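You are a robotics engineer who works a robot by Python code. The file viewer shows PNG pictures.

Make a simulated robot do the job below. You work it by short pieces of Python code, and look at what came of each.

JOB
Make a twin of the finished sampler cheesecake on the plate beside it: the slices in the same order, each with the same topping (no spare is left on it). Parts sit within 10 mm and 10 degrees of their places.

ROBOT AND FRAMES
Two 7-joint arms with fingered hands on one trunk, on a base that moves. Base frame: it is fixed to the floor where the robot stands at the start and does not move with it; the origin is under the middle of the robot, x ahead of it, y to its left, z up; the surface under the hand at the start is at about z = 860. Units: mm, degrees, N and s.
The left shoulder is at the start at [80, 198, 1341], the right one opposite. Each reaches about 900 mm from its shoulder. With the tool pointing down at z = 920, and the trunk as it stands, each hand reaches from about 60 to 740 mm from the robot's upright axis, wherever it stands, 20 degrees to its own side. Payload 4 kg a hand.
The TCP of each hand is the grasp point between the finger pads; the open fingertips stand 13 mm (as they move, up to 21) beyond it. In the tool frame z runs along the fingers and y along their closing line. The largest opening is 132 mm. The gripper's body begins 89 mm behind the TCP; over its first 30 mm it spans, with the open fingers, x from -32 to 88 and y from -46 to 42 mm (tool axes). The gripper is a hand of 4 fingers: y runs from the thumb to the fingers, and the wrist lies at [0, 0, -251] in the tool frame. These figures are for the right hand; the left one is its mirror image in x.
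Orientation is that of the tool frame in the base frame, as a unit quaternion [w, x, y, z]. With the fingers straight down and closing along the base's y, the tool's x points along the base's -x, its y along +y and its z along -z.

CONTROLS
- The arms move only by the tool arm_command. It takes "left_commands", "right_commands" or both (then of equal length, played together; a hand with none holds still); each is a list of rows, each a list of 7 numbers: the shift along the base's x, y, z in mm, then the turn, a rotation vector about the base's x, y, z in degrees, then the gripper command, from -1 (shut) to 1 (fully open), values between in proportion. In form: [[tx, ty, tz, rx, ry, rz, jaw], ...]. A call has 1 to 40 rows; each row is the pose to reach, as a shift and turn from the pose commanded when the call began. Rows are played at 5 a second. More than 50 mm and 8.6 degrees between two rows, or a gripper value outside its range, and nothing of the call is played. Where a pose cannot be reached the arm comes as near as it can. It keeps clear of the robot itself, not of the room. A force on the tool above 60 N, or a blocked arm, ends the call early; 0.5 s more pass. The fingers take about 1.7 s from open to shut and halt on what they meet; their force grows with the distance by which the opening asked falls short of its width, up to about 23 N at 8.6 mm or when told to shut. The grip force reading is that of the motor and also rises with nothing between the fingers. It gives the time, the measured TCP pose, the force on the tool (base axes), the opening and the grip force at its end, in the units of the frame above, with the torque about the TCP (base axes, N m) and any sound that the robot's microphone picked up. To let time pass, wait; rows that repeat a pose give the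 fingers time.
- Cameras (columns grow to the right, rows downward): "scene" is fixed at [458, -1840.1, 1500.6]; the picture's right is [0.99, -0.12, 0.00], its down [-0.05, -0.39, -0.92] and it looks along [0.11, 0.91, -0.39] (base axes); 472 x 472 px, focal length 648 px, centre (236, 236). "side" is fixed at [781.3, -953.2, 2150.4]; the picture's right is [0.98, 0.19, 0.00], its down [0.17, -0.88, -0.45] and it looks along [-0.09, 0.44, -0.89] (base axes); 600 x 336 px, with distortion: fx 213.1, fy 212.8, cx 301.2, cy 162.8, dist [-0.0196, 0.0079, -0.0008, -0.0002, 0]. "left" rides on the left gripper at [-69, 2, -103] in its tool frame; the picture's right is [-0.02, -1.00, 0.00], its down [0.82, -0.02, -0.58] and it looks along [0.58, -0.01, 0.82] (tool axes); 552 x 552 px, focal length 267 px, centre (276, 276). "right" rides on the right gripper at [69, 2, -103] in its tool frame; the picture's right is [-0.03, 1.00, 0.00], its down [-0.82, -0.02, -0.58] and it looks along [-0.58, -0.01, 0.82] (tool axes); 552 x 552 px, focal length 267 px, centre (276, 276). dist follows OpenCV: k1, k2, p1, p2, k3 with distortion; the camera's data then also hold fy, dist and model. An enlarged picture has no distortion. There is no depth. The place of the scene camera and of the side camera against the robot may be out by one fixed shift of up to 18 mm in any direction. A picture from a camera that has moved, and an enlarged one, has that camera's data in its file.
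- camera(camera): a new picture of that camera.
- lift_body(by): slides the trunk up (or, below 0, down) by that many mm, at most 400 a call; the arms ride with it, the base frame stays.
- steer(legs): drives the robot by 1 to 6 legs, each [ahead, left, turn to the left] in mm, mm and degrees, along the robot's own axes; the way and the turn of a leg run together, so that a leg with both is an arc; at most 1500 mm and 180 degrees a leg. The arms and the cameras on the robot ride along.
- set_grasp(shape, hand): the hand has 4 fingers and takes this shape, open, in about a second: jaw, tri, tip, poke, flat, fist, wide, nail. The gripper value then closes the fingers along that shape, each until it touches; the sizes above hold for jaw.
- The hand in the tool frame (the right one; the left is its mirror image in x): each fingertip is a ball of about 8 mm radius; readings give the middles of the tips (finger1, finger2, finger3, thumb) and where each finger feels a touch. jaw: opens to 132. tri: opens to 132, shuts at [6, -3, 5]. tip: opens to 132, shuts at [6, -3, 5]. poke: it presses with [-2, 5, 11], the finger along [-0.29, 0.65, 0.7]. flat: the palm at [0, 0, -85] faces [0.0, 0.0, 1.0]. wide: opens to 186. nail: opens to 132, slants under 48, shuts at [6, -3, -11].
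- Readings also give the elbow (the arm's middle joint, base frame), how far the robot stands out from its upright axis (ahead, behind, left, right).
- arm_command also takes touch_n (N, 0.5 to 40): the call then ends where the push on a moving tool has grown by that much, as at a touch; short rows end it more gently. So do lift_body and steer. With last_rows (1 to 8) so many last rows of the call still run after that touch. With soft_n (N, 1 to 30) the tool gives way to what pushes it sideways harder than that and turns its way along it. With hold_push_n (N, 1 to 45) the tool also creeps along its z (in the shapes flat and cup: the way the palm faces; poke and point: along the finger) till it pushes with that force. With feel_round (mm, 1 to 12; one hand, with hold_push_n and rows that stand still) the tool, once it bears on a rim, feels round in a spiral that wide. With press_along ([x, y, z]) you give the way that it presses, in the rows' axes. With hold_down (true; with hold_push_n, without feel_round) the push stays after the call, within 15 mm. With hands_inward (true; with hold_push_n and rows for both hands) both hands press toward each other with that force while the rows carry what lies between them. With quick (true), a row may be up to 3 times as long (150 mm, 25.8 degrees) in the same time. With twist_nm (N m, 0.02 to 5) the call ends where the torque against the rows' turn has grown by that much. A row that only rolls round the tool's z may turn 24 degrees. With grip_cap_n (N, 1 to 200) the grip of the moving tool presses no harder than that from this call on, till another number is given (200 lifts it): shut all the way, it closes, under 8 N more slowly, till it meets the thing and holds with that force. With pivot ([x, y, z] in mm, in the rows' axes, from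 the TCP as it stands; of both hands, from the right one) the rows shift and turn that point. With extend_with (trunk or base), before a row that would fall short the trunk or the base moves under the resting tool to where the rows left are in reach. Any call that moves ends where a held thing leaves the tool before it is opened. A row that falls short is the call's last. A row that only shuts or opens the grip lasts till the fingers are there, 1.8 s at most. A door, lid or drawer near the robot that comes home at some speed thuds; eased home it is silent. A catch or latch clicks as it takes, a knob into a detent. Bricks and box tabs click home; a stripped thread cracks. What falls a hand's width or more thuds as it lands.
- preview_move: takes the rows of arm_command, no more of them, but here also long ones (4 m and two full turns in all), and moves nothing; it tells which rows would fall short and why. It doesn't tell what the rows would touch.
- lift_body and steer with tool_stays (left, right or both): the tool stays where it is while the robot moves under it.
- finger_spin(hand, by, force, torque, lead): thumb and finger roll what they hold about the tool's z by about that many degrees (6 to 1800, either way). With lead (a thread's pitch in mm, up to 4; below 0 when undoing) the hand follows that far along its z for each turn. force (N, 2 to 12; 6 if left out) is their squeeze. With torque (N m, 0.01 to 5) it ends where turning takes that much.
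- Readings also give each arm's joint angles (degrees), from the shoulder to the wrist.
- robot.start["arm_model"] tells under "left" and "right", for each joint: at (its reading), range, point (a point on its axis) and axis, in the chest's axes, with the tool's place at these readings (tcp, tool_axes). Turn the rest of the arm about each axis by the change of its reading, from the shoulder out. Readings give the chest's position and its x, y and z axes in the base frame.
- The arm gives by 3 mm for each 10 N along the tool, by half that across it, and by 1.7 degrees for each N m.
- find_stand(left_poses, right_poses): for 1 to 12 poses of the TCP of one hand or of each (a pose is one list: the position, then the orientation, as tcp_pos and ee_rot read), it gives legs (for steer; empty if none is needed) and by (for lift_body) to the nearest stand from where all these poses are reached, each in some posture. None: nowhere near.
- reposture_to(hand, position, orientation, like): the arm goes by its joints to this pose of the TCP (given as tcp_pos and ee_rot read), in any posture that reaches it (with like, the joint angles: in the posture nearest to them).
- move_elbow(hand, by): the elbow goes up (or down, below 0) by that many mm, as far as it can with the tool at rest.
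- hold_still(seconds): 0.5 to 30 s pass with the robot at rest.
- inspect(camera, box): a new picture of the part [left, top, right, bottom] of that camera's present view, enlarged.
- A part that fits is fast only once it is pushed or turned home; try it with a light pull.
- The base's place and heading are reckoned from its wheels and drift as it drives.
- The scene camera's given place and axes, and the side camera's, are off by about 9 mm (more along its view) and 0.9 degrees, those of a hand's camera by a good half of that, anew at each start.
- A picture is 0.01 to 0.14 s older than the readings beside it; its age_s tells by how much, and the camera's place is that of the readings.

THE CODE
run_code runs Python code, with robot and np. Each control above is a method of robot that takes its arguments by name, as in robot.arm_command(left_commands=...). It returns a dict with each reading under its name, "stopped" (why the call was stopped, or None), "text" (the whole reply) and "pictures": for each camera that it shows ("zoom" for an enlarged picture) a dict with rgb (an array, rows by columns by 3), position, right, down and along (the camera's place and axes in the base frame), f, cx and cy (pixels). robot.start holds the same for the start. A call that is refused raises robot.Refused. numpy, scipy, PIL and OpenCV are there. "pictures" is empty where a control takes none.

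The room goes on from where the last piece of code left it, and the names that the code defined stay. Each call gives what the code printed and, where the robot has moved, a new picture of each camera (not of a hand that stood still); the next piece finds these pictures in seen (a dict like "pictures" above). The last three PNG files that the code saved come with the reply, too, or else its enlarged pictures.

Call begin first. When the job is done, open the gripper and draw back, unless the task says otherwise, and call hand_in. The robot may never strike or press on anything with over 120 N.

Request:
begin()

```text
The code runs in /workdir/runs/start0.
t: 0.0
left_tcp_pos: [360.6, 400.9, 986.6]
left_ee_rot: [0.0, -0.001, 1.0, 0.0]
left_ft_force: [-0.8, -0.7, 0.2]
left_torque: [0.0, -0.01, 0.02]
left_opening: 131.9
left_finger_force: 0.0
left_shape: jaw
left_fingertips: [[-17.5, 73.9, 5.4], [18.0, 73.7, 5.6], [17.7, -73.8, 4.0], [-17.3, -74.8, 5.0]]
left_joint angles: [36.0, -39.9, 95.2, 59.1, 63.4, -151.9, 117.4]
left_elbow: [122.1, 227.1, 1145.9]
right_tcp_pos: [455.0, 62.9, 986.7]
right_ee_rot: [-0.001, 0.0, 1.0, -0.001]
right_ft_force: [1.3, 0.8, -0.5]
right_torque: [-0.01, -0.01, -0.01]
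right_opening: 131.9
right_finger_force: 0.1
right_shape: jaw
right_fingertips: [[17.8, 74.4, 4.9], [-17.8, 74.0, 5.6], [-18.2, -74.2, 4.3], [17.4, -74.6, 4.4]]
right_joint angles: [-34.7, 0.8, 61.7, 55.6, 105.7, 163.9, 50.5]
right_elbow: [218.8, -104.5, 1126.9]
trunk travel left (down, up): [-750.0, 90.0]
robot x, y, heading: [-2.4, -3.5, -0.0]
stands out: [515.0, 275.0, 484.0, 291.0]
chest position: [2.7, 1.2, 1340.6]
chest axes: [[1.0, 0.0, -0.0016], [0.0, 1.0, -0.0011], [0.0016, 0.0011, 1.0]]
at 0 s; pictures: scene, right, left, side
```

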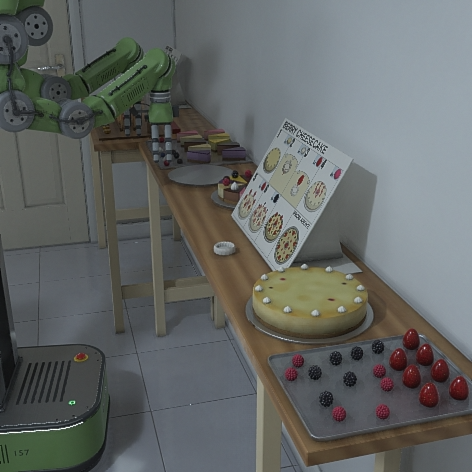

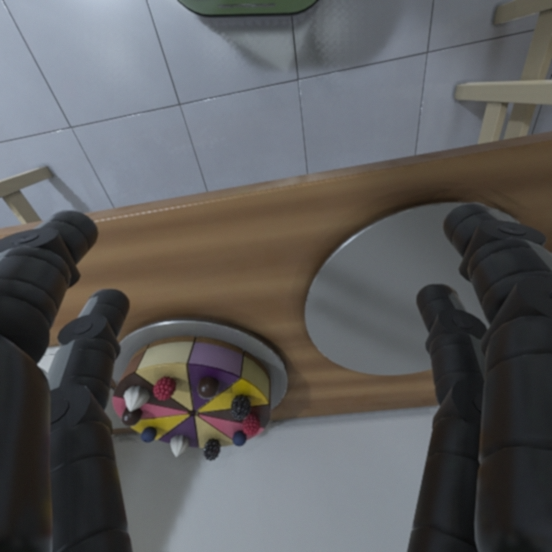

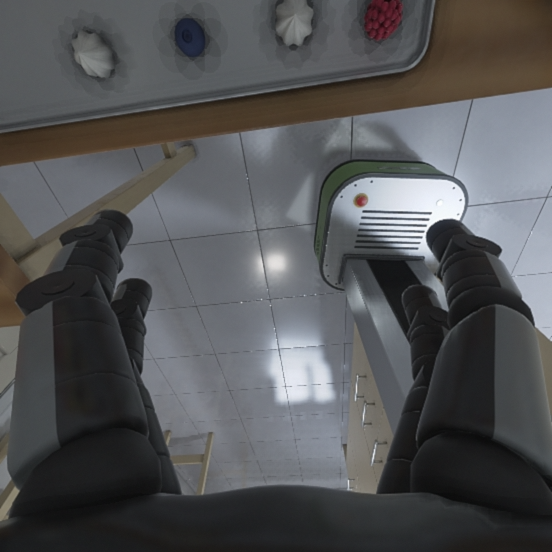

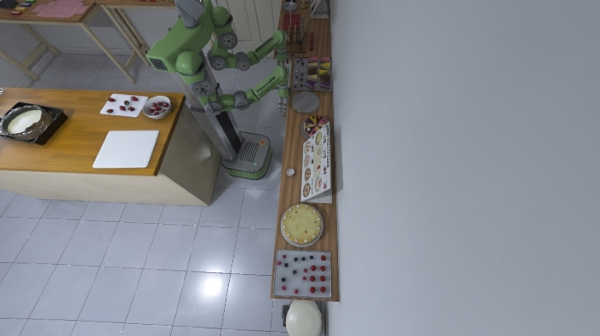

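```python
from PIL import Image
import cv2, json
print(robot.start.keys())
for k,v in robot.start['pictures'].items():
    print(k,{a:b for a,b in v.items() if a!='rgb'})
print(robot.start['arm_model'])
r=robot.inspect(camera='side',box=[260,40,360,150])
Image.fromarray(r['pictures']['zoom']['rgb']).save('a.png')
r=robot.inspect(camera='scene',box=[140,110,280,230])
Image.fromarray(r['pictures']['zoom']['rgb']).save('b.png')
r=robot.inspect(camera='right',box=[90,300,310,480])
Image.fromarray(r['pictures']['zoom']['rgb']).save('c.png')
print({a:b for a,b in r['pictures']['zoom'].items() if a!='rgb'}, r['pictures']['zoom']['rgb'].shape)
```

```text
dict_keys(['stopped', 'text', 't', 'left_tcp_pos', 'left_ee_rot', 'left_ft_force', 'left_torque', 'left_opening', 'left_finger_force', 'left_shape', 'left_fingertips', 'left_joint angles', 'left_elbow', 'right_tcp_pos', 'right_ee_rot', 'right_ft_force', 'right_torque', 'right_opening', 'right_finger_force', 'right_shape', 'right_fingertips', 'right_joint angles', 'right_elbow', 'trunk travel left (down, up)', 'robot x, y, heading', 'stands out', 'chest position', 'chest axes', 'pictures', 'arm_model'])
scene {'position': array([  458. , -1840.1,  1500.6]), 'right': array([ 0.9925, -0.1225,  0.    ]), 'down': array([-0.0477, -0.3862, -0.9212]), 'along': array([ 0.1128,  0.9142, -0.3891]), 'f': 648.4, 'cx': 236.0, 'cy': 236.0, 'age_s': 0.07}
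right {'position': array([ 385.9,   63.9, 1089.7]), 'right': array([ 0.0253,  0.9997, -0.0016]), 'down': array([ 0.8169, -0.0198,  0.5764]), 'along': array([ 0.5762, -0.0158, -0.8172]), 'f': 267.3, 'cx': 276.0, 'cy': 276.0, 'age_s': 0.025}
left {'position': array([ 429.4,  401.5, 1089.2]), 'right': array([ 2.420e-02, -9.997e-01,  5.000e-04]), 'down': array([-0.8157, -0.0194,  0.5782]), 'along': array([-0.578 , -0.0144, -0.816 ]), 'f': 267.3, 'cx': 276.0, 'cy': 276.0, 'age_s': 0.03}
side {'position': array([ 781.3, -953.2, 2150.4]), 'right': array([0.9815, 0.1916, 0.    ]), 'down': array([ 0.1711, -0.8768, -0.4494]), 'along': array([-0.0861,  0.4411, -0.8933]), 'f': 213.1, 'cx': 301.2, 'cy': 162.8, 'fy': 212.8, 'dist': array([-0.0196,  0.0079, -0.0008, -0.0002,  0.    ]), 'model': 'radial', 'age_s': 0.114}
{'left': {'at': [35.99, -39.86, 95.19, 59.07, 63.39, -151.91, 117.39], 'range': [[-107.0, 107.0], [-66.0, 124.0], [-26.0, 95.0], [2.0, 147.0], [-164.0, 164.0], [-164.0, 164.0], [-172.0, 172.0]], 'point': [[77.6, 196.0, 100.5], [77.8, 196.1, 0.5], [-9.1, 133.0, -128.6], [119.4, 226.3, -194.2], [203.3, 287.3, -186.5], [356.1, 398.2, -100.5], [356.3, 398.4, -170.5]], 'axis': [[-0.0016, -0.0011, 1.0], [0.5877, -0.8091, 0.0001], [0.5877, -0.8091, 0.0001], [0.5877, -0.8091, 0.0001], [-0.7362, -0.5348, -0.4148], [-0.4001, -0.77, 0.497], [-0.0028, -0.0027, 1.0]], 'slides': [False, False, False, False, False, False, False], 'tcp': [356.8, 398.9, -351.8], 'tool_axes': [[-1.0, 0.0005, -0.0028], [0.0005, 1.0, 0.0027], [0.0028, 0.0027, -1.0]]}, 'right': {'at': [-34.72, 0.79, 61.69, 55.61, 105.75, 163.93, 50.47], 'range': [[-107.0, 107.0], [-66.0, 124.0], [-26.0, 95.0], [2.0, 147.0], [-164.0, 164.0], [-164.0, 164.0], [-172.0, 172.0]], 'point': [[77.6, -199.1, 100.1], [77.8, -199.0, 0.1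], [80.0, -197.5, -167.9], [216.2, -103.1, -213.2], [300.9, -44.4, -198.8], [451.2, 59.7, -100.7], [451.4, 59.8, -170.7]], 'axis': [[0.0016, 0.0011, -1.0], [0.5695, -0.822, 0.0], [0.5695, -0.822, 0.0], [0.5695, -0.822, 0.0], [0.7244, 0.5019, 0.4726], [0.5523, 0.6685, -0.4981], [0.0023, 0.0012, -1.0]], 'slides': [False, False, False, False, False, False, False], 'tcp': [451.8, 60.0, -352.1], 'tool_axes': [[-1.0, 0.0, -0.0023], [0.0, 1.0, 0.0012], [0.0023, 0.0012, -1.0]]}}
{'position': array([ 385.9,   63.9, 1089.7]), 'right': array([ 0.0253,  0.9997, -0.0016]), 'down': array([ 0.8169, -0.0198,  0.5764]), 'along': array([ 0.5762, -0.0158, -0.8172]), 'f': 670.7, 'cx': 466.7, 'cy': -10.0, 'age_s': 0.025} (552, 552, 3)
at 0 s; pictures: a.png, b.png, c.png
```

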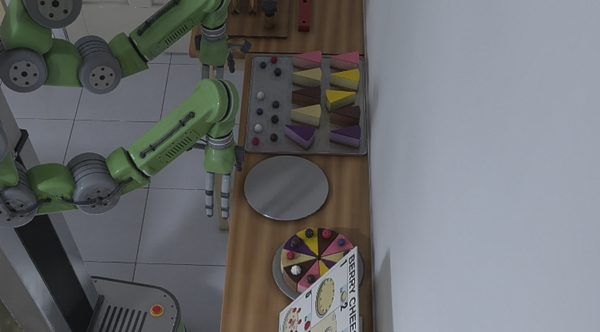

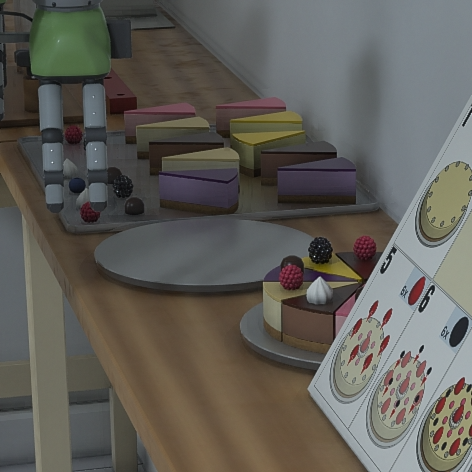

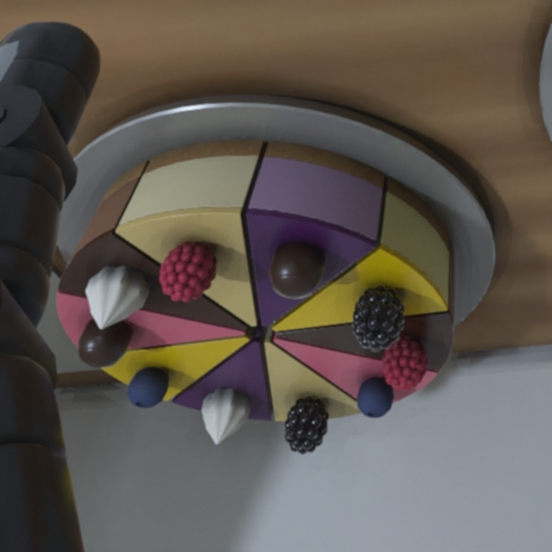

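```python
from scipy.spatial.transform import Rotation as R
np.set_printoptions(precision=1,suppress=True,linewidth=160)
def ray(p,u,v):
    x=(u-p['cx'])/p['f']; y=(v-p['cy'])/p.get('fy',p['f'])
    d=np.array(p['along'])+x*np.array(p['right'])+y*np.array(p['down'])
    return np.array(p['position'],float),d/np.linalg.norm(d)
def bp(p,u,v,z):
    o,d=ray(p,u,v); return o+d*(z-o[2])/d[2]
def proj(p,X):
    X=np.atleast_2d(X)-np.array(p['position'])
    z=X@np.array(p['along'])
    return np.stack([p['cx']+p['f']*(X@np.array(p['right']))/z,p['cy']+p.get('fy',p['f'])*(X@np.array(p['down']))/z],1)
P=robot.start['pictures']
print('table front',bp(P['right'],100,212,860),bp(P['right'],300,177,860),bp(P['right'],550,135,860))
print('table back',bp(P['right'],280,420,860),bp(P['right'],430,404,860))
print('plate',[bp(P['right'],u,v,866) for u,v in [(305,310),(385,375),(430,203),(350,240)]])
print('cake c',bp(P['right'],193,412,905))
print('tray',bp(P['left'],20,130,865),bp(P['left'],420,70,865))
for u,v in [(93,53),(190,37),(294,20),(383,15)]: print(bp(P['left'],u,v,870))
r=robot.inspect(camera='side',box=[260,40,360,150]);Z=r['pictures']['zoom']
for n,(u,v,z) in dict(plate=(286,187,865),cake=(318,258,905),tr1=(245,53,865),tr2=(367,53,865),tr3=(367,155,865),tr4=(245,153,865),wall=(370,200,860),card=(357,247,1100),card2=(280,310,870)).items(): print(n,bp(Z,u,v,z))
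r=robot.inspect(camera='side',box=[200,0,400,120])
Image.fromarray(r['pictures']['zoom']['rgb']).save('a.png')
r=robot.inspect(camera='scene',box=[80,20,380,300])
Image.fromarray(r['pictures']['zoom']['rgb']).save('b.png')
```

```text
table front [473.5 -97.2 860. ] [447.4  82.  860. ] [420.9 272.4 860. ]
table back [846.8  58.7 860. ] [802.  297.2 860. ]
plate [array([591.2,  91. , 866. ]), array([715. , 206.2, 866. ]), array([470.2, 193.6, 866. ]), array([504.1, 129.8, 866. ])]
cake c [733.1 -54.8 905. ]
tray [398.6 590.3 865. ] [440.7 305.9 865. ]
[443.9 517.3 870. ]
[453.  454.9 870. ]
[462.2 391.4 870. ]
[465.6 338.7 870. ]
plate [586.9 218.8 865. ]
cake [708.9 -21.8 905. ]
tr1 [369.7 713.3 865. ]
tr2 [729.6 783.5 865. ]
tr3 [781.9 372.7 865. ]
tr4 [455.4 316.4 865. ]
wall [809.7 221.7 860. ]
card [ 793.9 -125.2 1100. ]
card2 [ 643.1 -161.5  870. ]
at 0 s; pictures: a.png, b.png
```

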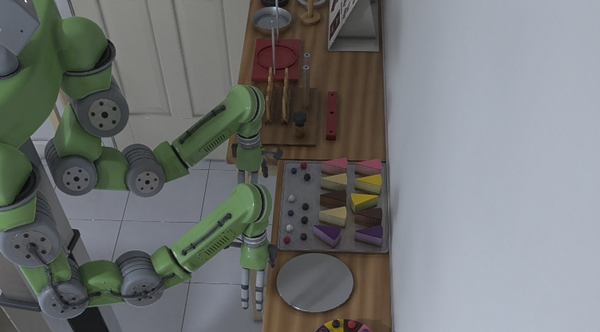

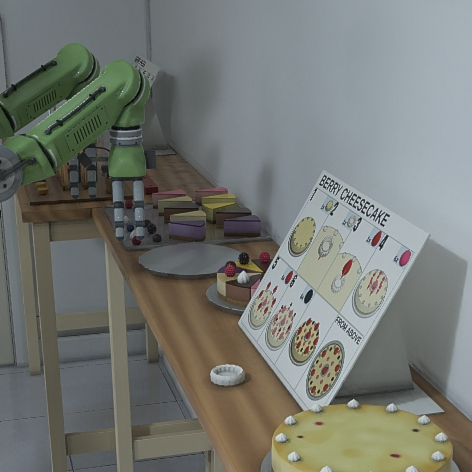

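```python
import pickle
S=dict(robot.start)
JAW={'left':1.0,'right':1.0}
def upd(r):
    for k,v in r.items():
        if k not in('pictures',): S[k]=v
    return r
def q2R(q): return R.from_quat([q[1],q[2],q[3],q[0]])
def R2q(r):
    q=r.as_quat(); return [q[3],q[0],q[1],q[2]]
RD=q2R([0,0,1,0])
def down(yaw=0,tilt=0):
    # yaw about base z, tilt about the tool's y
    return R.from_euler('z',yaw,degrees=True)*RD*R.from_euler('y',tilt,degrees=True)
def pose(h): return np.array(S[h+'_tcp_pos'],float), q2R(S[h+'_ee_rot'])
def yawof(rot):
    y=rot.apply([0,1,0]); return np.degrees(np.arctan2(-y[0],y[1]))
def rows_to(h,pos=None,rot=None,jaw=None,step=30,astep=7,smooth=True,rv=None):
    p0,r0=pose(h)
    d=np.zeros(3) if pos is None else np.array(pos,float)-p0
    if rv is None: rv=np.zeros(3) if rot is None else (rot*r0.inv()).as_rotvec(degrees=True)
    n=max(np.linalg.norm(d)/step,np.linalg.norm(rv)/astep,1)
    if smooth:
        n=int(np.ceil(n))+2 if n>1 else 1
        w=np.ones(n)
        if n>=4: w[0]=w[-1]=0.3; w[1]=w[-2]=0.7
        s=np.cumsum(w)/w.sum()
    else:
        n=int(np.ceil(n)); s=np.arange(1,n+1)/n
    j=JAW[h] if jaw is None else jaw
    return [list(map(float,list(d*a)+list(np.array(rv)*a)+[j])) for a in s]
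def brief(h):
    p,r=pose(h)
    print(h,'t',S['t'],'pos',p,'yaw %.1f'%yawof(r),'z',np.round(r.apply([0,0,1])*57.3,1),'F',S[h+'_ft_force'],'open',S[h+'_opening'],'gf',S[h+'_finger_force'],'J',S[h+'_joint angles'],'stop',S.get('stopped'))
def move(h,pos=None,rot=None,jaw=None,step=30,astep=7,quiet=False,rv=None,smooth=True,**kw):
    rows=rows_to(h,pos,rot,jaw,step,astep,smooth,rv)
    if len(rows)>40:
        p0,r0=pose(h); mid=rows[len(rows)//2]
        pt=p0+np.array(rows[-1][:3]); rt=R.from_rotvec(rows[-1][3:6],degrees=True)*r0
        r=move(h,p0+np.array(mid[:3]),None,jaw,step,astep,True,np.array(mid[3:6]),smooth,**kw)
        if r['stopped']: return r
        return move(h,pt,rt,jaw,step,astep,quiet,None,smooth,**kw)
    r=upd(robot.arm_command(**{h+'_commands':rows},**kw))
    if jaw is not None: JAW[h]=jaw
    if not quiet or r['stopped']: brief(h)
    return r
def prev(h,pos=None,rot=None,rv=None):
    rows=rows_to(h,pos,rot,rv=rv)
    r=robot.preview_move(**{h+'_commands':rows}); print(r['text']); return r
SH={}
def shot(h,name,save=None):
    r=robot.camera(camera=h); p=dict(r['pictures'][h])
    if h in('left','right'):
        p['tcp'],p['R']=pose(h)[0],pose(h)[1].as_matrix()
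    p['cam']=h; SH[name]=p
    if save: Image.fromarray(p['rgb']).save(save)
    return p
def zoom(h,box,name,save=None):
    r=robot.inspect(camera=h,box=[int(b) for b in box]); p=dict(r['pictures']['zoom'])
    if h in('left','right'):
        p['tcp'],p['R']=pose(h)[0],pose(h)[1].as_matrix()
    p['cam']=h; SH[name]=p
    if save: Image.fromarray(p['rgb']).save(save)
    return p
SH['r0']=dict(P['right'],tcp=pose('right')[0],R=pose('right')[1].as_matrix(),cam='right')
prev('right',[600,-30,1080],down(0))
r=move('right',[480,50,1080],down(0))
r=move('right',[600,-30,1080],down(0))
print(r['text']); print(r['pictures'].keys())
```

```text
every row is in reach
right fingertips at the last pose, as now bent (base frame): [[581.0, 42.0, 1076.0], [617.0, 42.0, 1076.0], [617.0, -106.0, 1076.0], [581.0, -106.0, 1075.0]]
right t 2.2 pos [ 480.5   48.3 1080. ] yaw 0.0 z [ -0.1  -0.1 -57.3] F [0.1, -0.3, 0.0] open 131.9 gf 0.0 J [-31.7, 5.4, 88.1, 24.8, 104.7, 165.1, 46.3] stop None
right t 4.0 pos [ 598.7  -30.3 1079.4] yaw 0.0 z [  0.2   0.2 -57.3] F [0.3, -0.4, 0.6] open 131.9 gf 0.0 J [-17.7, 28.9, 65.0, 19.2, 119.9, 148.2, 47.4] stop None
t: 4.0
left_tcp_pos: [360.4, 400.9, 986.8]
left_ee_rot: [-0.001, -0.001, 1.0, 0.0]
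left_ft_force: [-0.7, 0.4, 0.0]
left_torque: [-0.02, -0.02, 0.0]
left_opening: 131.9
left_finger_force: 0.0
left_shape: jaw
left_fingertips: [[-17.5, 73.9, 5.4], [18.0, 73.7, 5.6], [17.7, -73.8, 4.0], [-17.3, -74.8, 5.0]]
left_joint angles: [36.1, -39.6, 93.7, 59.9, 62.7, -151.1, 116.6]
left_elbow: [119.8, 230.4, 1148.0]
right_tcp_pos: [598.7, -30.3, 1079.4]
right_ee_rot: [0.002, 0.0, 1.0, 0.002]
right_ft_force: [0.3, -0.4, 0.6]
right_torque: [0.01, 0.01, 0.0]
right_opening: 131.9
right_finger_force: 0.0
right_shape: jaw
right_fingertips: [[17.8, 74.4, 4.9], [-17.8, 74.0, 5.6], [-18.2, -74.2, 4.3], [17.4, -74.6, 4.4]]
right_joint angles: [-17.7, 28.9, 65.0, 19.2, 119.9, 148.2, 47.4]
right_elbow: [317.0, -123.7, 1248.9]
right joints allow a turn about the tool's z of: [130.0, -220.0]
trunk travel left (down, up): [-750.0, 90.0]
robot x, y, heading: [-2.4, -3.5, -0.0]
stands out: [659.0, 275.0, 484.0, 282.0]
chest position: [2.7, 1.1, 1347.8]
chest axes: [[1.0, 0.0, -0.0022], [0.0, 1.0, -0.0008], [0.0022, 0.0008, 1.0]]
dict_keys([])
at 4 s; pictures: scene, right, side
```

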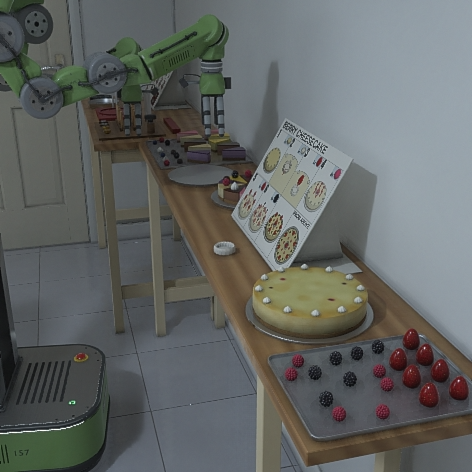

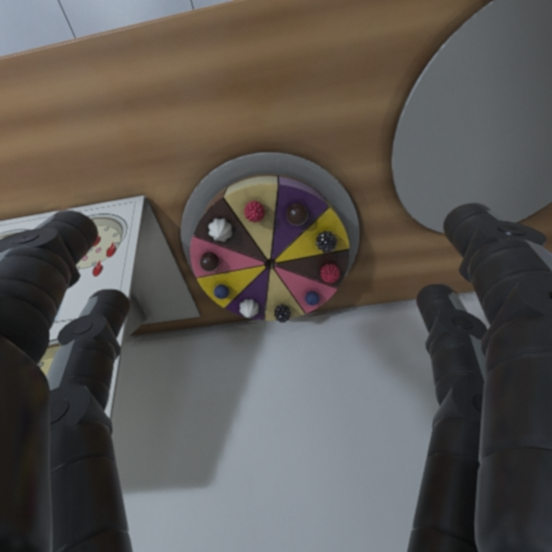

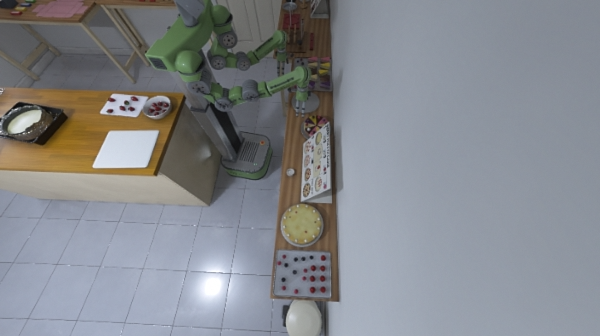

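```python
def zoom_at(h,X,half,name,save=None):
    p=shot(h,name+'_f')
    u,v=proj(p,X)[0]
    u=np.clip(u,half,552-half); v=np.clip(v,half,552-half)
    return zoom(h,[u-half,v-half,u+half,v+half],name,save)
CK=np.array([722,-40,895.])
zoom_at('right',CK,100,'m1','a.png')
prev('right',[660,-20,1040],down(0,20))
print(down(0,20).apply([0,0,1]))
```

```text
right hand would fall short: row 4, 5 (row 4: the arm is stretched; short by 15.0 mm and 4.0 degrees; no clear posture reaches the last pose from here; it does with the base 100.0 mm ahead and 0.0 to the left; it does with the tool turned by [20.0, -21.0, -7.0] degrees about the base axes; with extend_with the robot looks for a place from which the rows are in reach)
right fingertips at the last pose, as now bent (base frame): [[641.0, 54.0, 1043.0], [675.0, 54.0, 1030.0], [675.0, -94.0, 1030.0], [641.0, -94.0, 1043.0]]
[-0.3  0.  -0.9]
at 4 s; pictures: scene, side, a.png
```

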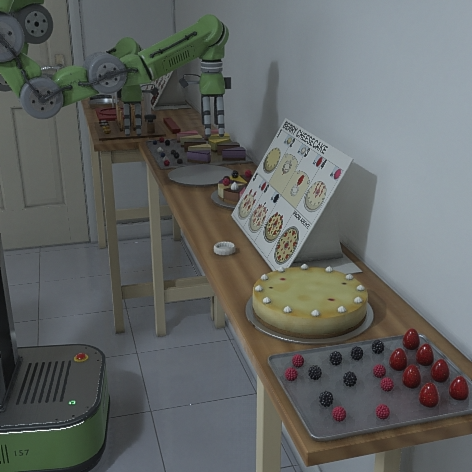

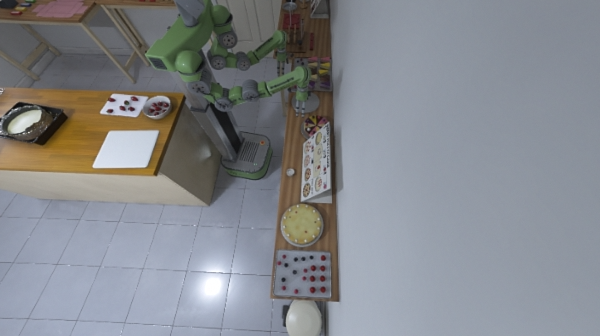

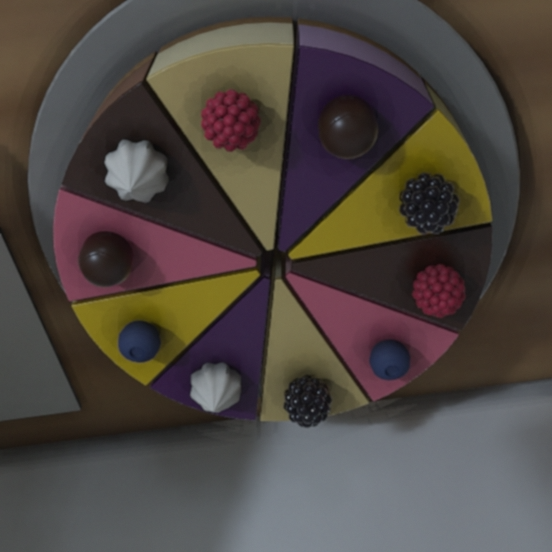

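```python
prev('right',[620,80,1050],down(-50))
move('right',[620,80,1050],down(-50))
zoom_at('right',CK,110,'m2','a.png')
move('right',[630,-10,1010],down(0))
zoom_at('right',CK,135,'m3','b.png')
```

```text
every row is in reach
right fingertips at the last pose, as now bent (base frame): [[665.0, 142.0, 1046.0], [688.0, 114.0, 1046.0], [575.0, 19.0, 1046.0], [551.0, 46.0, 1046.0]]
right t 6.6 pos [ 619.9   80.  1051.3] yaw -49.8 z [ -0.2  -0.3 -57.3] F [0.8, -0.1, -0.4] open 131.9 gf 0.0 J [-27.2, 52.7, 22.8, 33.7, 125.3, 140.9, 112.3] stop None
right t 9.1 pos [ 630.7   -9.9 1009.9] yaw -0.1 z [ -0.2   0.1 -57.3] F [-0.3, -0.2, -0.3] open 131.9 gf 0.0 J [-18.7, 38.4, 36.6, 31.3, 129.8, 135.2, 58.5] stop None
at 9 s; pictures: scene, right, side, a.png, b.png
```

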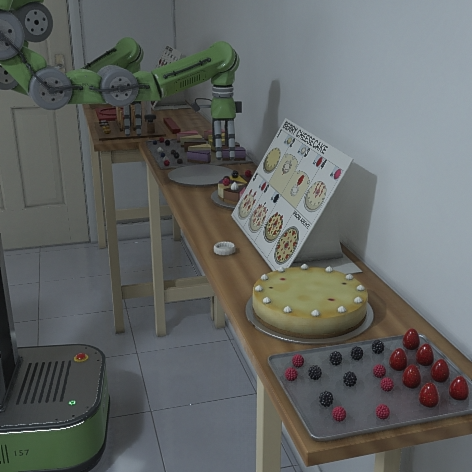

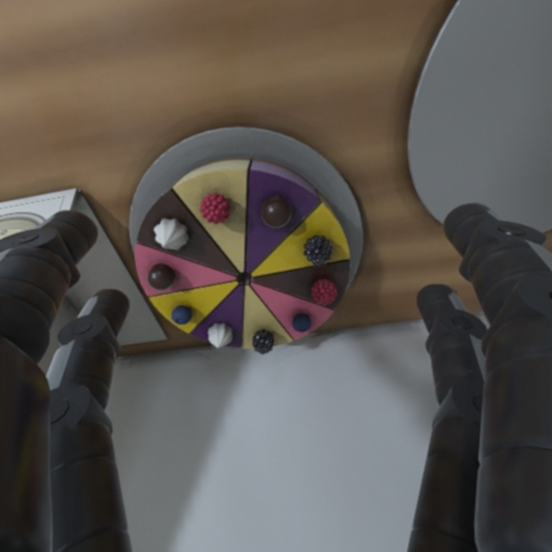

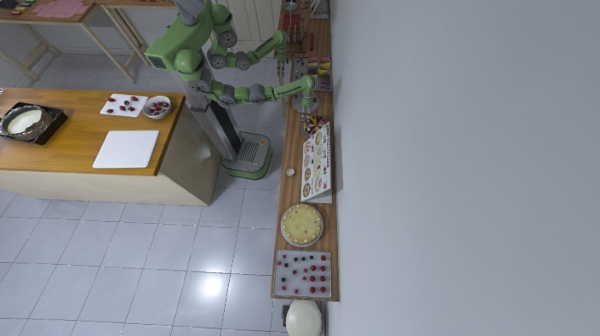

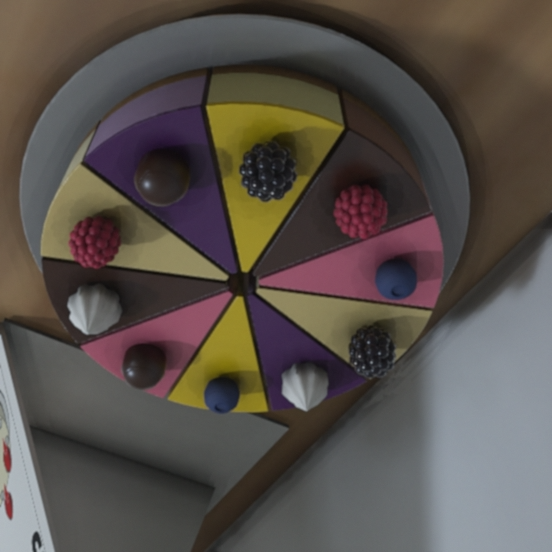

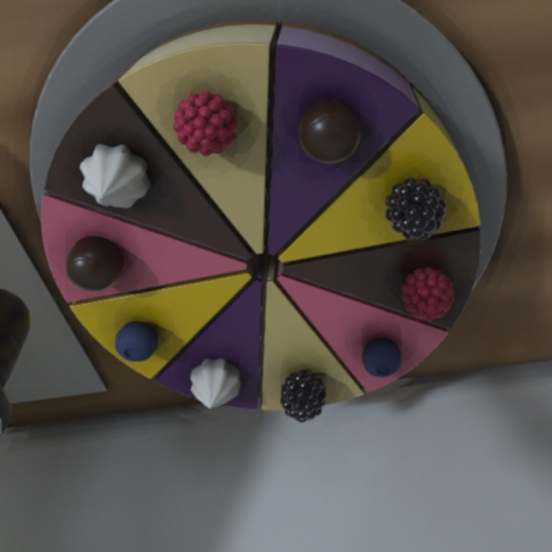

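```python
from scipy.optimize import least_squares
SH['m0']=dict(SH['r0'],f=670.7,cx=466.7,cy=-10.0)
CAL={'right':np.zeros(6),'left':np.zeros(6)}
def cal(p,c=None):
    if p['cam'] not in CAL or 'R' not in p: return p
    c=CAL[p['cam']] if c is None else c
    Rt=p['R']; dR=Rt@R.from_rotvec(c[3:6],degrees=True).as_matrix()@Rt.T
    q=dict(p); q['position']=np.array(p['position'])+Rt@c[:3]
    for k in('right','down','along'): q[k]=dR@np.array(p[k])
    q['cam']='done'
    return q
def tri(obs,c=None):
    A=np.zeros((3,3));b=np.zeros(3)
    for n,(u,v) in obs.items():
        o,d=ray(cal(SH[n],c),u,v); M=np.eye(3)-np.outer(d,d); A+=M;b+=M@o
    return np.linalg.solve(A,b)
O={}
def add(view,**pts):
    for k,v in pts.items(): O.setdefault(k,{})[view]=v
add('m1',b1=(295,45),b2=(437,109),b3=(491,225),b4=(459,334),b5=(372,402),b6=(260,421),b7=(149,385),b8=(72,303),b9=(62,188),b10=(145,80),c=(273,263))
add('m2',b1=(81,163),b2=(205,105),b3=(344,127),b4=(433,213),b5=(433,309),b7=(269,411),b8=(168,398),b9=(81,346),b10=(42,258),c=(243,284))
add('m3',b1=(274,41),b2=(421,113),b3=(480,227),b4=(449,331),b5=(364,394),b6=(261,409),b7=(154,378),b8=(70,304),b9=(43,193),b10=(117,82),c=(264,267))
add('m0',b1=(245,209),b2=(380,245),b3=(449,312),b6=(274,419),b9=(58,291),b10=(114,232),c=(259,334))
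add('m1',t1=(348,127),t2=(429,203),t3=(439,291),t4=(390,360),t5=(307,400),t6=(216,386),t7=(139,342),t8=(105,258),t9=(136,170),t10=(231,120))
add('m2',t1=(162,177),t2=(267,171),t3=(361,211),t4=(396,278),t5=(372,350),t6=(305,385),t7=(222,394),t8=(144,365),t9=(93,308),t10=(95,242))
add('m3',t1=(330,131),t2=(415,208),t3=(428,293),t4=(381,357),t5=(303,395),t6=(215,381),t7=(136,341),t8=(94,263),t9=(114,175),t10=(205,123))
add('m0',t1=(297,269),t2=(378,318),t3=(405,363),t4=(375,397),t5=(306,424),t7=(148,387),t10=(187,271))
def resid(c,OO,prior=True):
    e=[]
    for k,obs in OO.items():
        X=tri(obs,c)
        for n,uv in obs.items():
            p=cal(SH[n],c); e+=list((proj(p,X)[0]-uv)*267/p['f'])
    e=np.array(e)/0.5
    return np.r_[e,c[:3]/3,c[3:]/0.4] if prior else e
print(np.std(resid(np.zeros(6),O,False))*.5)
s=least_squares(resid,np.zeros(6),args=(O,),diff_step=None,x_scale=1); print(np.round(s.x,2).tolist(),np.std(resid(s.x,O,False))*.5)
for c in (np.zeros(6),s.x):
    C=tri(O['c'],c)
    for k in O:
        X=tri(O[k],c); d=X-C
        print(k,X,'r %.1f ang %.1f'%(np.hypot(*d[:2]),np.degrees(np.arctan2(d[1],d[0]))))
```

```text
1.6686760784873451
[-11.63, 6.78, -1.51, 0.57, 0.81, 0.18] 0.3760110110732808
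b1 [606.6 -28.5 921.2] r 91.9 ang 172.7
b2 [632.   23.1 920.3] r 91.3 ang 136.1
b3 [680.2  49.9 922. ] r 91.7 ang 101.0
b4 [742.4  44.  913.9] r 95.3 ang 62.0
b5 [784.    4.2 915.1] r 97.0 ang 27.2
b6 [782.9 -50.4 926.9] r 85.8 ang -6.9
b7 [ 767.1 -103.4  917.8] r 93.8 ang -42.4
b8 [ 719.1 -132.   915.9] r 94.3 ang -76.9
b9 [ 659.1 -121.7  923.1] r 90.2 ang -115.4
b10 [617.4 -82.9 923. ] r 91.0 ang -152.0
c [697.8 -40.2 921.8] r 0.0 ang 0.0
t1 [634.8 -10.1 928.7] r 69.8 ang 154.5
t2 [664.1  20.9 933.5] r 69.8 ang 118.9
t3 [706.6  29.1 931.6] r 69.8 ang 82.7
t4 [745.7  10.8 929.1] r 69.9 ang 46.8
t5 [766.2 -26.9 932.7] r 69.7 ang 11.0
t6 [765.  -70.9 922.2] r 73.9 ang -24.5
t7 [ 731.3 -100.4  930. ] r 68.9 ang -60.9
t8 [ 691.8 -111.1  922.3] r 71.2 ang -94.8
t9 [651.5 -92.2 922.8] r 69.6 ang -131.7
t10 [629.3 -52.5 932.7] r 69.6 ang -169.8
b1 [613.9 -24.8 924.9] r 90.0 ang 172.6
b2 [638.7  25.9 923.8] r 89.5 ang 136.0
b3 [686.   51.9 924.9] r 89.9 ang 101.0
b4 [741.9  44.8 923.7] r 89.9 ang 64.4
b5 [781.6   6.9 924.2] r 89.6 ang 28.8
b6 [793.3 -46.9 923.4] r 90.8 ang -6.7
b7 [766.8 -96.4 925.9] r 87.6 ang -43.3
b8 [ 721.4 -124.4  923.8] r 89.9 ang -78.3
b9 [ 665.8 -117.   926.1] r 88.9 ang -114.8
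b10 [624.7 -78.6 926.3] r 89.1 ang -151.7
c [703.1 -36.3 924.9] r 0.0 ang 0.0
t1 [641.6  -6.7 932.2] r 68.3 ang 154.3
t2 [670.2  23.7 936.6] r 68.4 ang 118.7
t3 [711.7  31.6 934.3] r 68.4 ang 82.8
t4 [749.7  13.5 931.7] r 68.2 ang 47.0
t5 [769.6 -23.2 935.3] r 67.7 ang 11.2
t6 [764.3 -64.9 930.7] r 67.6 ang -25.0
t7 [736.  -95.5 932.8] r 67.7 ang -60.9
t8 [ 695.  -103.9  930.7] r 68.1 ang -96.8
t9 [656.2 -85.4 932. ] r 67.9 ang -133.7
t10 [636.4 -48.4 936.1] r 67.8 ang -169.7
at 9 s; pictures: none, as the robot has not moved
```

```python
CAL['right']=s.x.copy()
move('right',[540,120,1060],down(8))
shot('right','p1','a.png')
move('left',[400,480,1080],down(0))
prev('left',[440,520,1080],rv=[0,0,-172])
move('left',[440,520,1080],rv=[0,0,-172])
shot('left','l1')
```

```text
right t 11.2 pos [ 539.9  120.3 1058.8] yaw 7.9 z [ -0.1  -0.  -57.3] F [-0.1, -0.5, -0.3] open 131.9 gf 0.1 J [-34.6, 32.4, 50.5, 30.3, 118.9, 149.1, 55.6] stop None
left t 13.0 pos [ 384.5  449.4 1039.3] yaw 0.0 z [  0.3   0.1 -57.3] F [0.9, 0.3, -0.3] open 131.9 gf 0.0 J [39.7, -23.3, 96.3, 45.7, 75.0, -164.7, 125.2] stop None
every row is in reach
left fingertips at the last pose, as now bent (base frame): [[431.0, 443.0, 1078.0], [467.0, 448.0, 1078.0], [447.0, 595.0, 1077.0], [411.0, 590.0, 1077.0]]
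left t 18.9 pos [ 437.8  519.4 1081.3] yaw -172.1 z [ -0.3  -0.3 -57.3] F [-0.4, 0.2, 0.7] open 131.9 gf 0.0 J [41.9, 8.6, 82.7, 26.0, 72.3, -161.9, -51.6] stop None
at 19 s; pictures: scene, right, left, side, a.png
```

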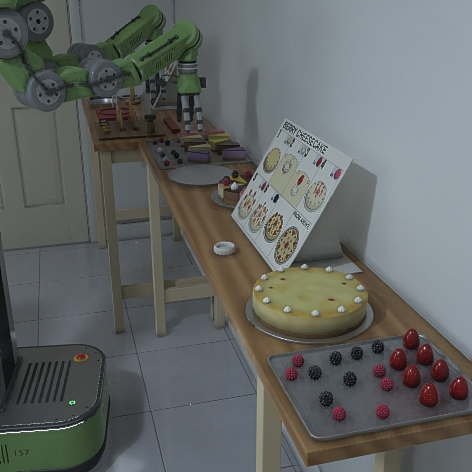

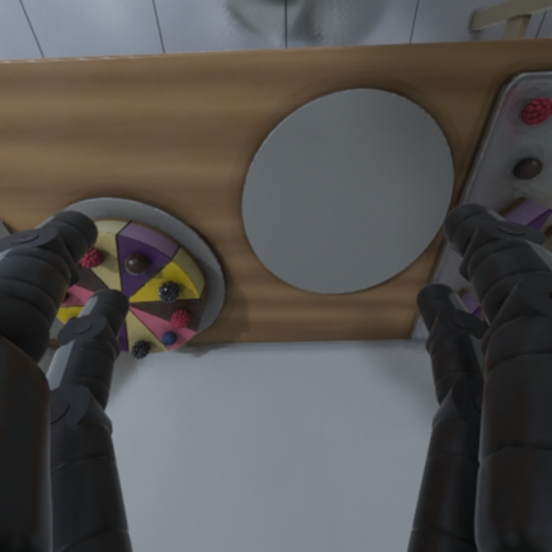

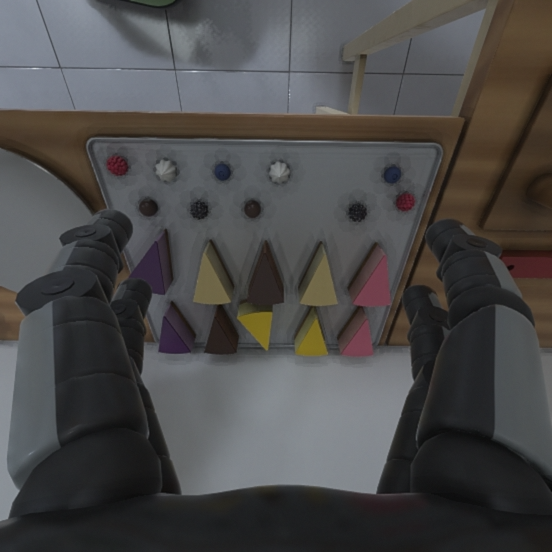

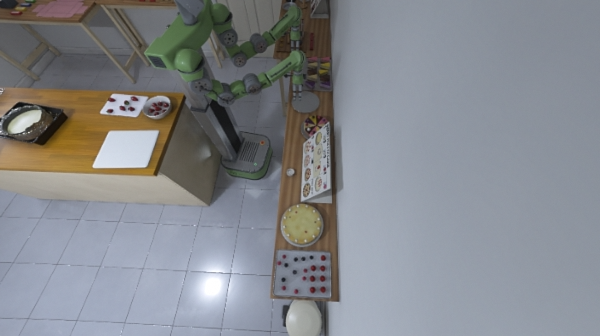

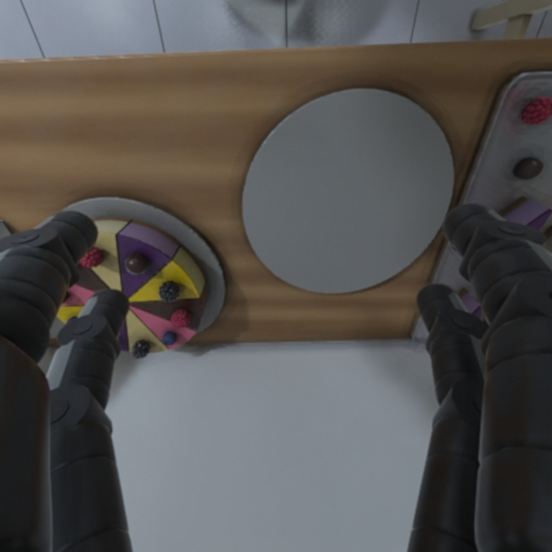

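```python
zoom('left',[110,190,410,400],'l1z','a.png')
zoom('scene',[150,140,270,220],'s1','b.png')
L=SH['l1']
for n,(u,v,z) in dict(tr1=(88,140,875),tr2=(442,143,875),tabA=(0,110,865),tabB=(464,117,865),wallA=(60,340,865),wallB=(420,346,865),leg1=(343,50,0),leg2=(320,108,0),base=(150,5,250),s1=(163,230,925),s1r=(150,293,925),s5=(383,243,925),s5r=(372,305,925),s6r=(175,353,925),s10r=(358,355,925)).items(): print(n,bp(L,u,v,z))
p=cal(SH['p1'])
for z in (865,875,885): print([bp(p,u,v,z) for u,v in [(243,200),(455,175),(360,88),(330,294)]])
print(robot.start['stands out'])
```

```text
tr1 [446.9 318.8 875. ]
tr2 [388.3 686.9 875. ]
tabA [435.1 230.  865. ]
tabB [362.5 702.6 865. ]
wallA [793.1 189.2 865. ]
wallB [701.5 823.7 865. ]
leg1 [226.9 711.3   0. ]
leg2 [402.2 677.2   0. ]
base [253.3 165.4 250. ]
s1 [512.6 407.9 925. ]
s1r [603.6 385.4 925. ]
s5 [488.5 645.5 925. ]
s5r [576.2 666.7 925. ]
s6r [715.9 410.6 925. ]
s10r [674.4 682.4 925. ]
[array([585.9,  91.5, 865. ]), array([532.9, 316.3, 865. ]), array([469.8, 193.6, 865. ]), array([707.5, 219.8, 865. ])]
[array([582.4,  92.5, 875. ]), array([531.2, 309.8, 875. ]), array([470.1, 191.2, 875. ]), array([700. , 216.5, 875. ])]
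[array([578.9,  93.5, 885. ]), array([529.5, 303.2, 885. ]), array([470.5, 188.8, 885. ]), array([692.4, 213.2, 885. ])]
[515.0, 275.0, 484.0, 291.0]
at 19 s; pictures: a.png, b.png
```

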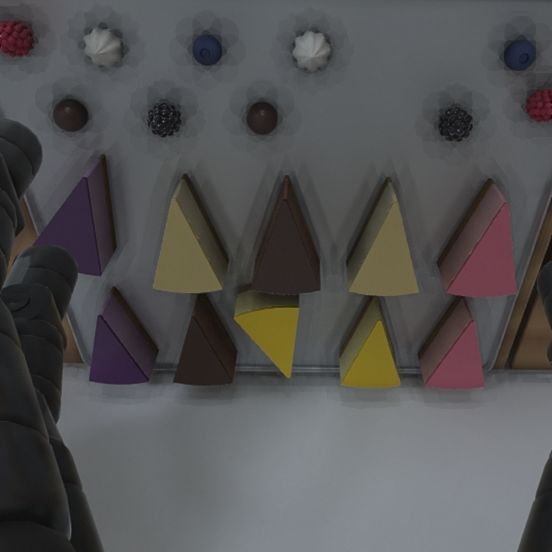

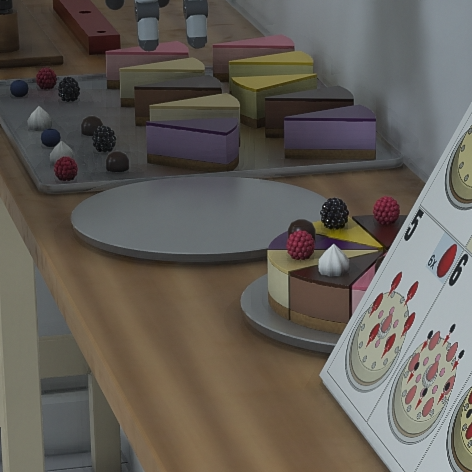

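```python
move('right',[450,-130,1060],down(8))
move('left',[430,340,1070],down(-172))
r=upd(robot.steer(legs=[[110,195,0]]))
print(r['text'])
```

```text
right t 20.9 pos [ 475.7  -57.9 1060.6] yaw 7.9 z [  0.1   0.2 -57.3] F [-0.2, -0.5, 0.2] open 131.9 gf 0.1 J [-19.1, -14.4, 93.2, 38.9, 108.4, 161.4, 29.5] stop None
left t 22.3 pos [ 435.3  434.3 1076.1] yaw -172.0 z [ -0.3  -0.3 -57.3] F [-0.5, -0.7, 0.1] open 131.9 gf 0.1 J [33.6, -10.7, 96.5, 31.6, 72.4, -162.0, -43.2] stop None
t: 24.6
left_tcp_pos: [547.9, 631.7, 1076.1]
left_ee_rot: [0.002, 0.998, 0.07, -0.001]
left_ft_force: [-0.3, 0.2, 0.0]
left_torque: [0.03, 0.03, -0.01]
left_opening: 131.9
left_finger_force: 0.0
left_shape: jaw
left_fingertips: [[-17.5, 73.9, 5.4], [18.0, 73.7, 5.6], [17.7, -73.8, 4.0], [-17.3, -74.8, 5.0]]
left_joint angles: [33.8, -11.3, 96.6, 32.3, 72.4, -161.8, -43.4]
left_elbow: [305.2, 470.1, 1221.2]
right_tcp_pos: [588.2, 139.1, 1060.1]
right_ee_rot: [0.003, -0.069, 0.998, 0.001]
right_ft_force: [-0.4, 0.5, -0.1]
right_torque: [-0.02, -0.04, -0.01]
right_opening: 131.9
right_finger_force: 0.1
right_shape: jaw
right_fingertips: [[17.8, 74.4, 4.9], [-17.8, 74.0, 5.6], [-18.2, -74.2, 4.3], [17.4, -74.6, 4.4]]
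right_joint angles: [-19.2, -15.1, 93.2, 39.8, 108.5, 161.1, 29.7]
right_elbow: [312.5, 42.8, 1201.5]
trunk travel left (down, up): [-772.0, 68.0]
robot x, y, heading: [111.9, 196.8, 0.2]
stands out: [536.0, 275.0, 522.0, 281.0]
chest position: [113.5, 199.1, 1361.3]
chest axes: [[1.0, 0.0005, -0.003], [-0.0005, 1.0, -0.0021], [0.003, 0.0021, 1.0]]
at 25 s; pictures: scene, right, left, side
```

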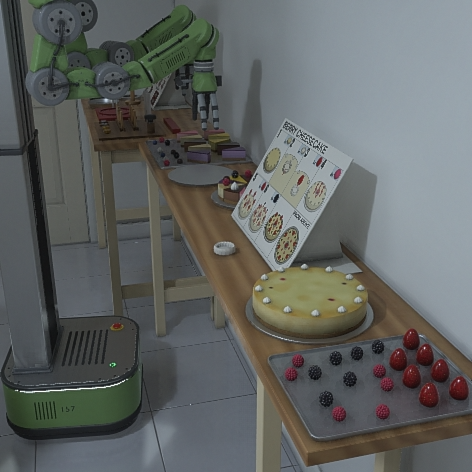

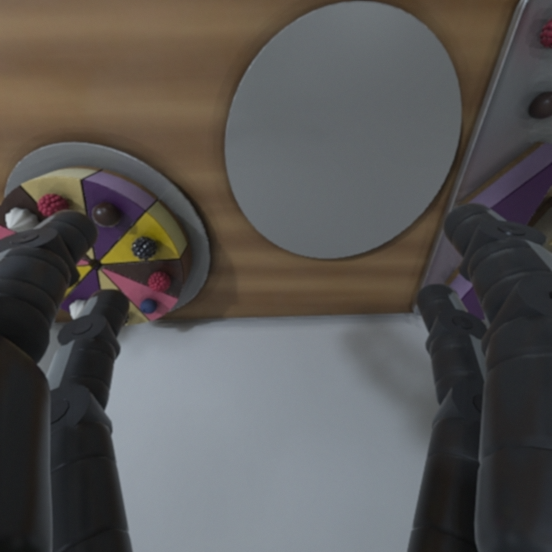

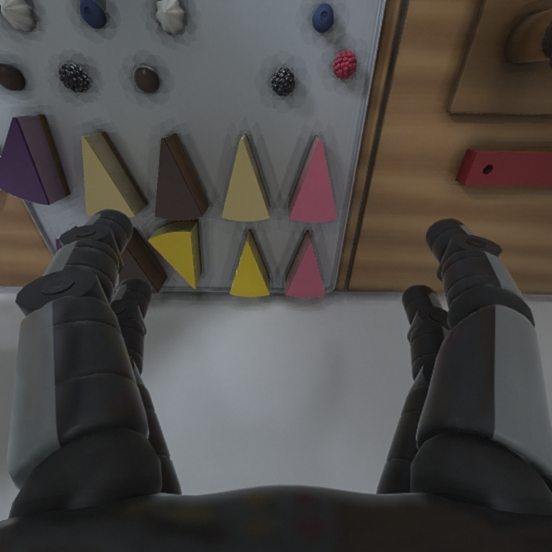

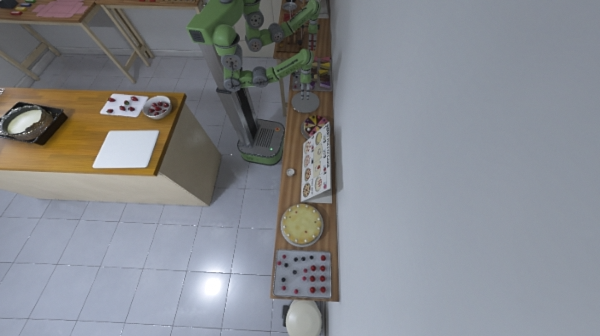

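```python
AM=robot.start['arm_model']
def fk(h,q):
    m=AM[h]; p=np.array(m['tcp'],float); Rm=np.array(m['tool_axes']).T
    for i in range(6,-1,-1):
        a=np.array(m['axis'][i]);a=a/np.linalg.norm(a);c=np.array(m['point'][i])
        Q=R.from_rotvec(a*(q[i]-m['at'][i]),degrees=True).as_matrix()
        p=c+Q@(p-c); Rm=Q@Rm
    return p,Rm
def ik(h,pc,Rc,q0):
    rg=np.array(AM[h]['range']); 
    def f(q):
        p,Rm=fk(h,q); return np.r_[p-pc,3*R.from_matrix(Rm@Rc.T).as_rotvec(degrees=True),0.002*(q-q0)]
    s=least_squares(f,np.clip(q0,rg[:,0]+1,rg[:,1]-1),bounds=(rg[:,0],rg[:,1]),max_nfev=40)
    return s.x,np.linalg.norm(s.fun[:6])
print(fk('left',S['left_joint angles'])[0]@np.array(S['chest axes'])+S['chest position'])
q0=np.array([0,0,70,45,70,-155,-60.])
print('r   ',*['%4d'%r for r in range(200,681,40)])
for z in (1120,1080,1040,1000,960,920,880,840):
    out=[]
    for rr in range(200,681,40):
        q,e=ik('left',np.array([78+rr,196,z-1340.]),down(-180).as_matrix(),q0); out.append('%4.0f'%e)
    print(z,*out)
print(robot.find_stand(left_poses=[[470,200,960]+R2q(down(-172)),[470,340,960]+R2q(down(-172)),[690,690,900]+R2q(down(-172)),[700,100,900]+R2q(down(-172)),[420,640,900]+R2q(down(-172))])['text'])
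```

```text
[ 544.1  630.9 1076. ]
r     200  240  280  320  360  400  440  480  520  560  600  640  680
1120   76   66   58   60   57   48   28    0    0    0    0    0   19
1080   56   46   39   40   36   27    6    0    0    0    0    0   19
1040   36   25   20   20   15    3    0    0    0    0    0    0   20
1000   15    1    0    0    0    0    0    0    0    0    0    0   22
960    0    0    0    0    0    0    0    0    0    0    0    4   26
920    0    0    0    0    0    0    0    0    0    0    0    9   32
880    0    0    0    0    0    0    0    0    0    0    0   16   39
840    0    0    0    0    0    0    0    0    0    0    2   24   47
legs: [[225.0, 75.0, 0.0]]
by: 0.0
at 25 s; pictures: scene, side
```

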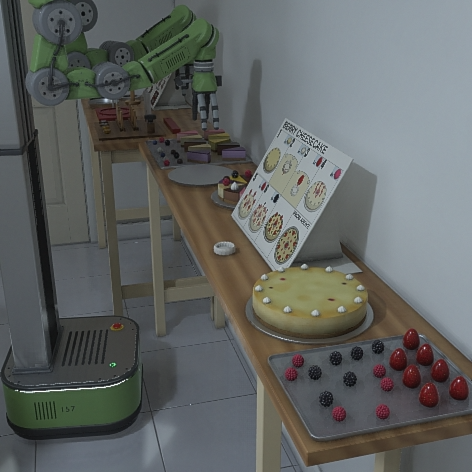

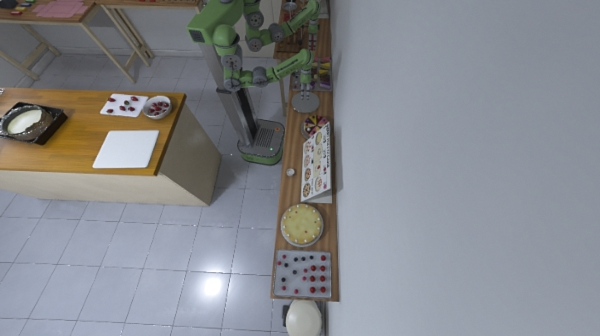

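```python
def reach(h,pos,rot=None,rv=None):
    rows=rows_to(h,pos,rot,rv=rv,step=150,astep=25)
    t=robot.preview_move(**{h+'_commands':rows})['text'].split('\n')[0]; print(np.array(pos),t); return t.startswith('every')
reach('right',[520,-120,1020],down(8))
move('right',[520,-120,1020],down(8))
for p_ in ([690,690,900],[700,410,900],[700,130,900],[580,200,900],[470,340,900],[430,640,890],[580,80,900]): reach('left',p_,down(-172))
```

```text
[ 520 -120 1020] right hand would fall short: row 2 (row 2: joint 3, 6 at its end (1 is at the shoulder); short by 48.0 mm and 0.0 degrees; another posture of the arm reaches the last pose; with extend_with the robot looks for a place from which the rows are in reach)
right t 28.2 pos [ 520.1 -120.7 1019.4] yaw 8.0 z [ -0.    0.2 -57.3] F [0.8, 0.6, 0.1] open 131.9 gf 0.1 J [20.5, -36.6, 93.8, 59.8, 109.5, 160.2, -9.0] stop None
[690 690 900] every row is in reach
[700 410 900] every row is in reach
[700 130 900] every row is in reach
[580 200 900] every row is in reach
[470 340 900] left hand would fall short: row 3 (row 3: the arm would meet the robot's body; short by 39.0 mm and 0.0 degrees; another posture of the arm reaches the last pose; with extend_with the robot looks for a place from which the rows are in reach)
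[430 640 890] every row is in reach
[580  80 900] every row is in reach
at 28 s; pictures: scene, right, side
```

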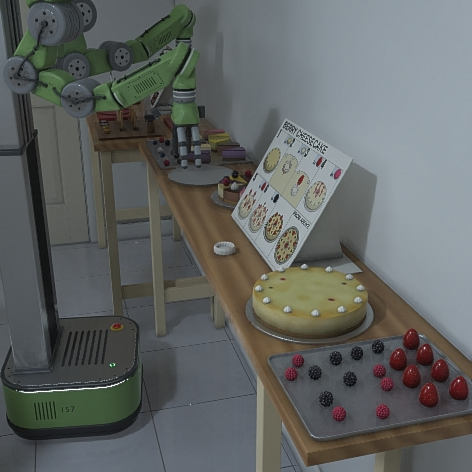

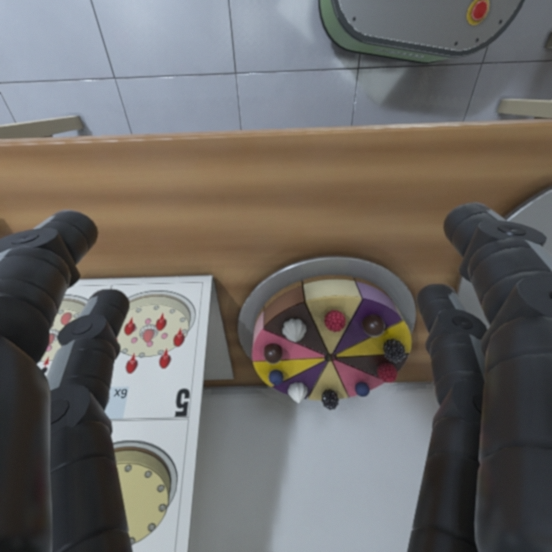

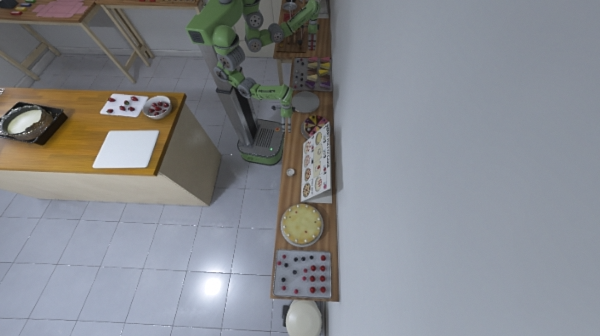

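```python
def go(h,pos=None,rot=None,**kw):
    r=move(h,pos,rot,**kw)
    if pos is not None and not r['stopped'] and np.linalg.norm(pose(h)[0]-np.array(pos))>4: raise RuntimeError('fell short '+str(pose(h)[0]))
    return r
go('left',[560,520,1030],down(-172))
shot('left','A'); zoom('left',[100,60,450,410],'Az','a.png')
go('left',[590,450,1030],down(-90))
shot('left','B','b.png')
go('left',[590,520,1030],down(-5))
shot('left','D','c.png')
```

```text
left t 30.5 pos [ 560.1  521.1 1031.2] yaw -172.0 z [  0.   -0.1 -57.3] F [-0.8, 0.3, 0.1] open 131.9 gf 0.1 J [19.1, -25.4, 94.8, 46.0, 66.2, -155.0, -34.9] stop None
left t 33.8 pos [ 590.3  450.8 1029.9] yaw -90.2 z [ -0.3   0.  -57.3] F [0.6, -0.6, -0.9] open 131.9 gf 0.1 J [7.9, -21.1, 95.7, 40.4, 65.7, -154.7, 57.7] stop None
left t 37.2 pos [ 589.3  519.4 1029.7] yaw -4.9 z [ -0.2  -0.1 -57.3] F [-0.3, 0.1, -0.2] open 131.9 gf 0.1 J [17.5, -16.1, 93.3, 38.1, 65.9, -154.7, 133.5] stop None
at 37 s; pictures: scene, left, side, a.png, b.png, c.png
```

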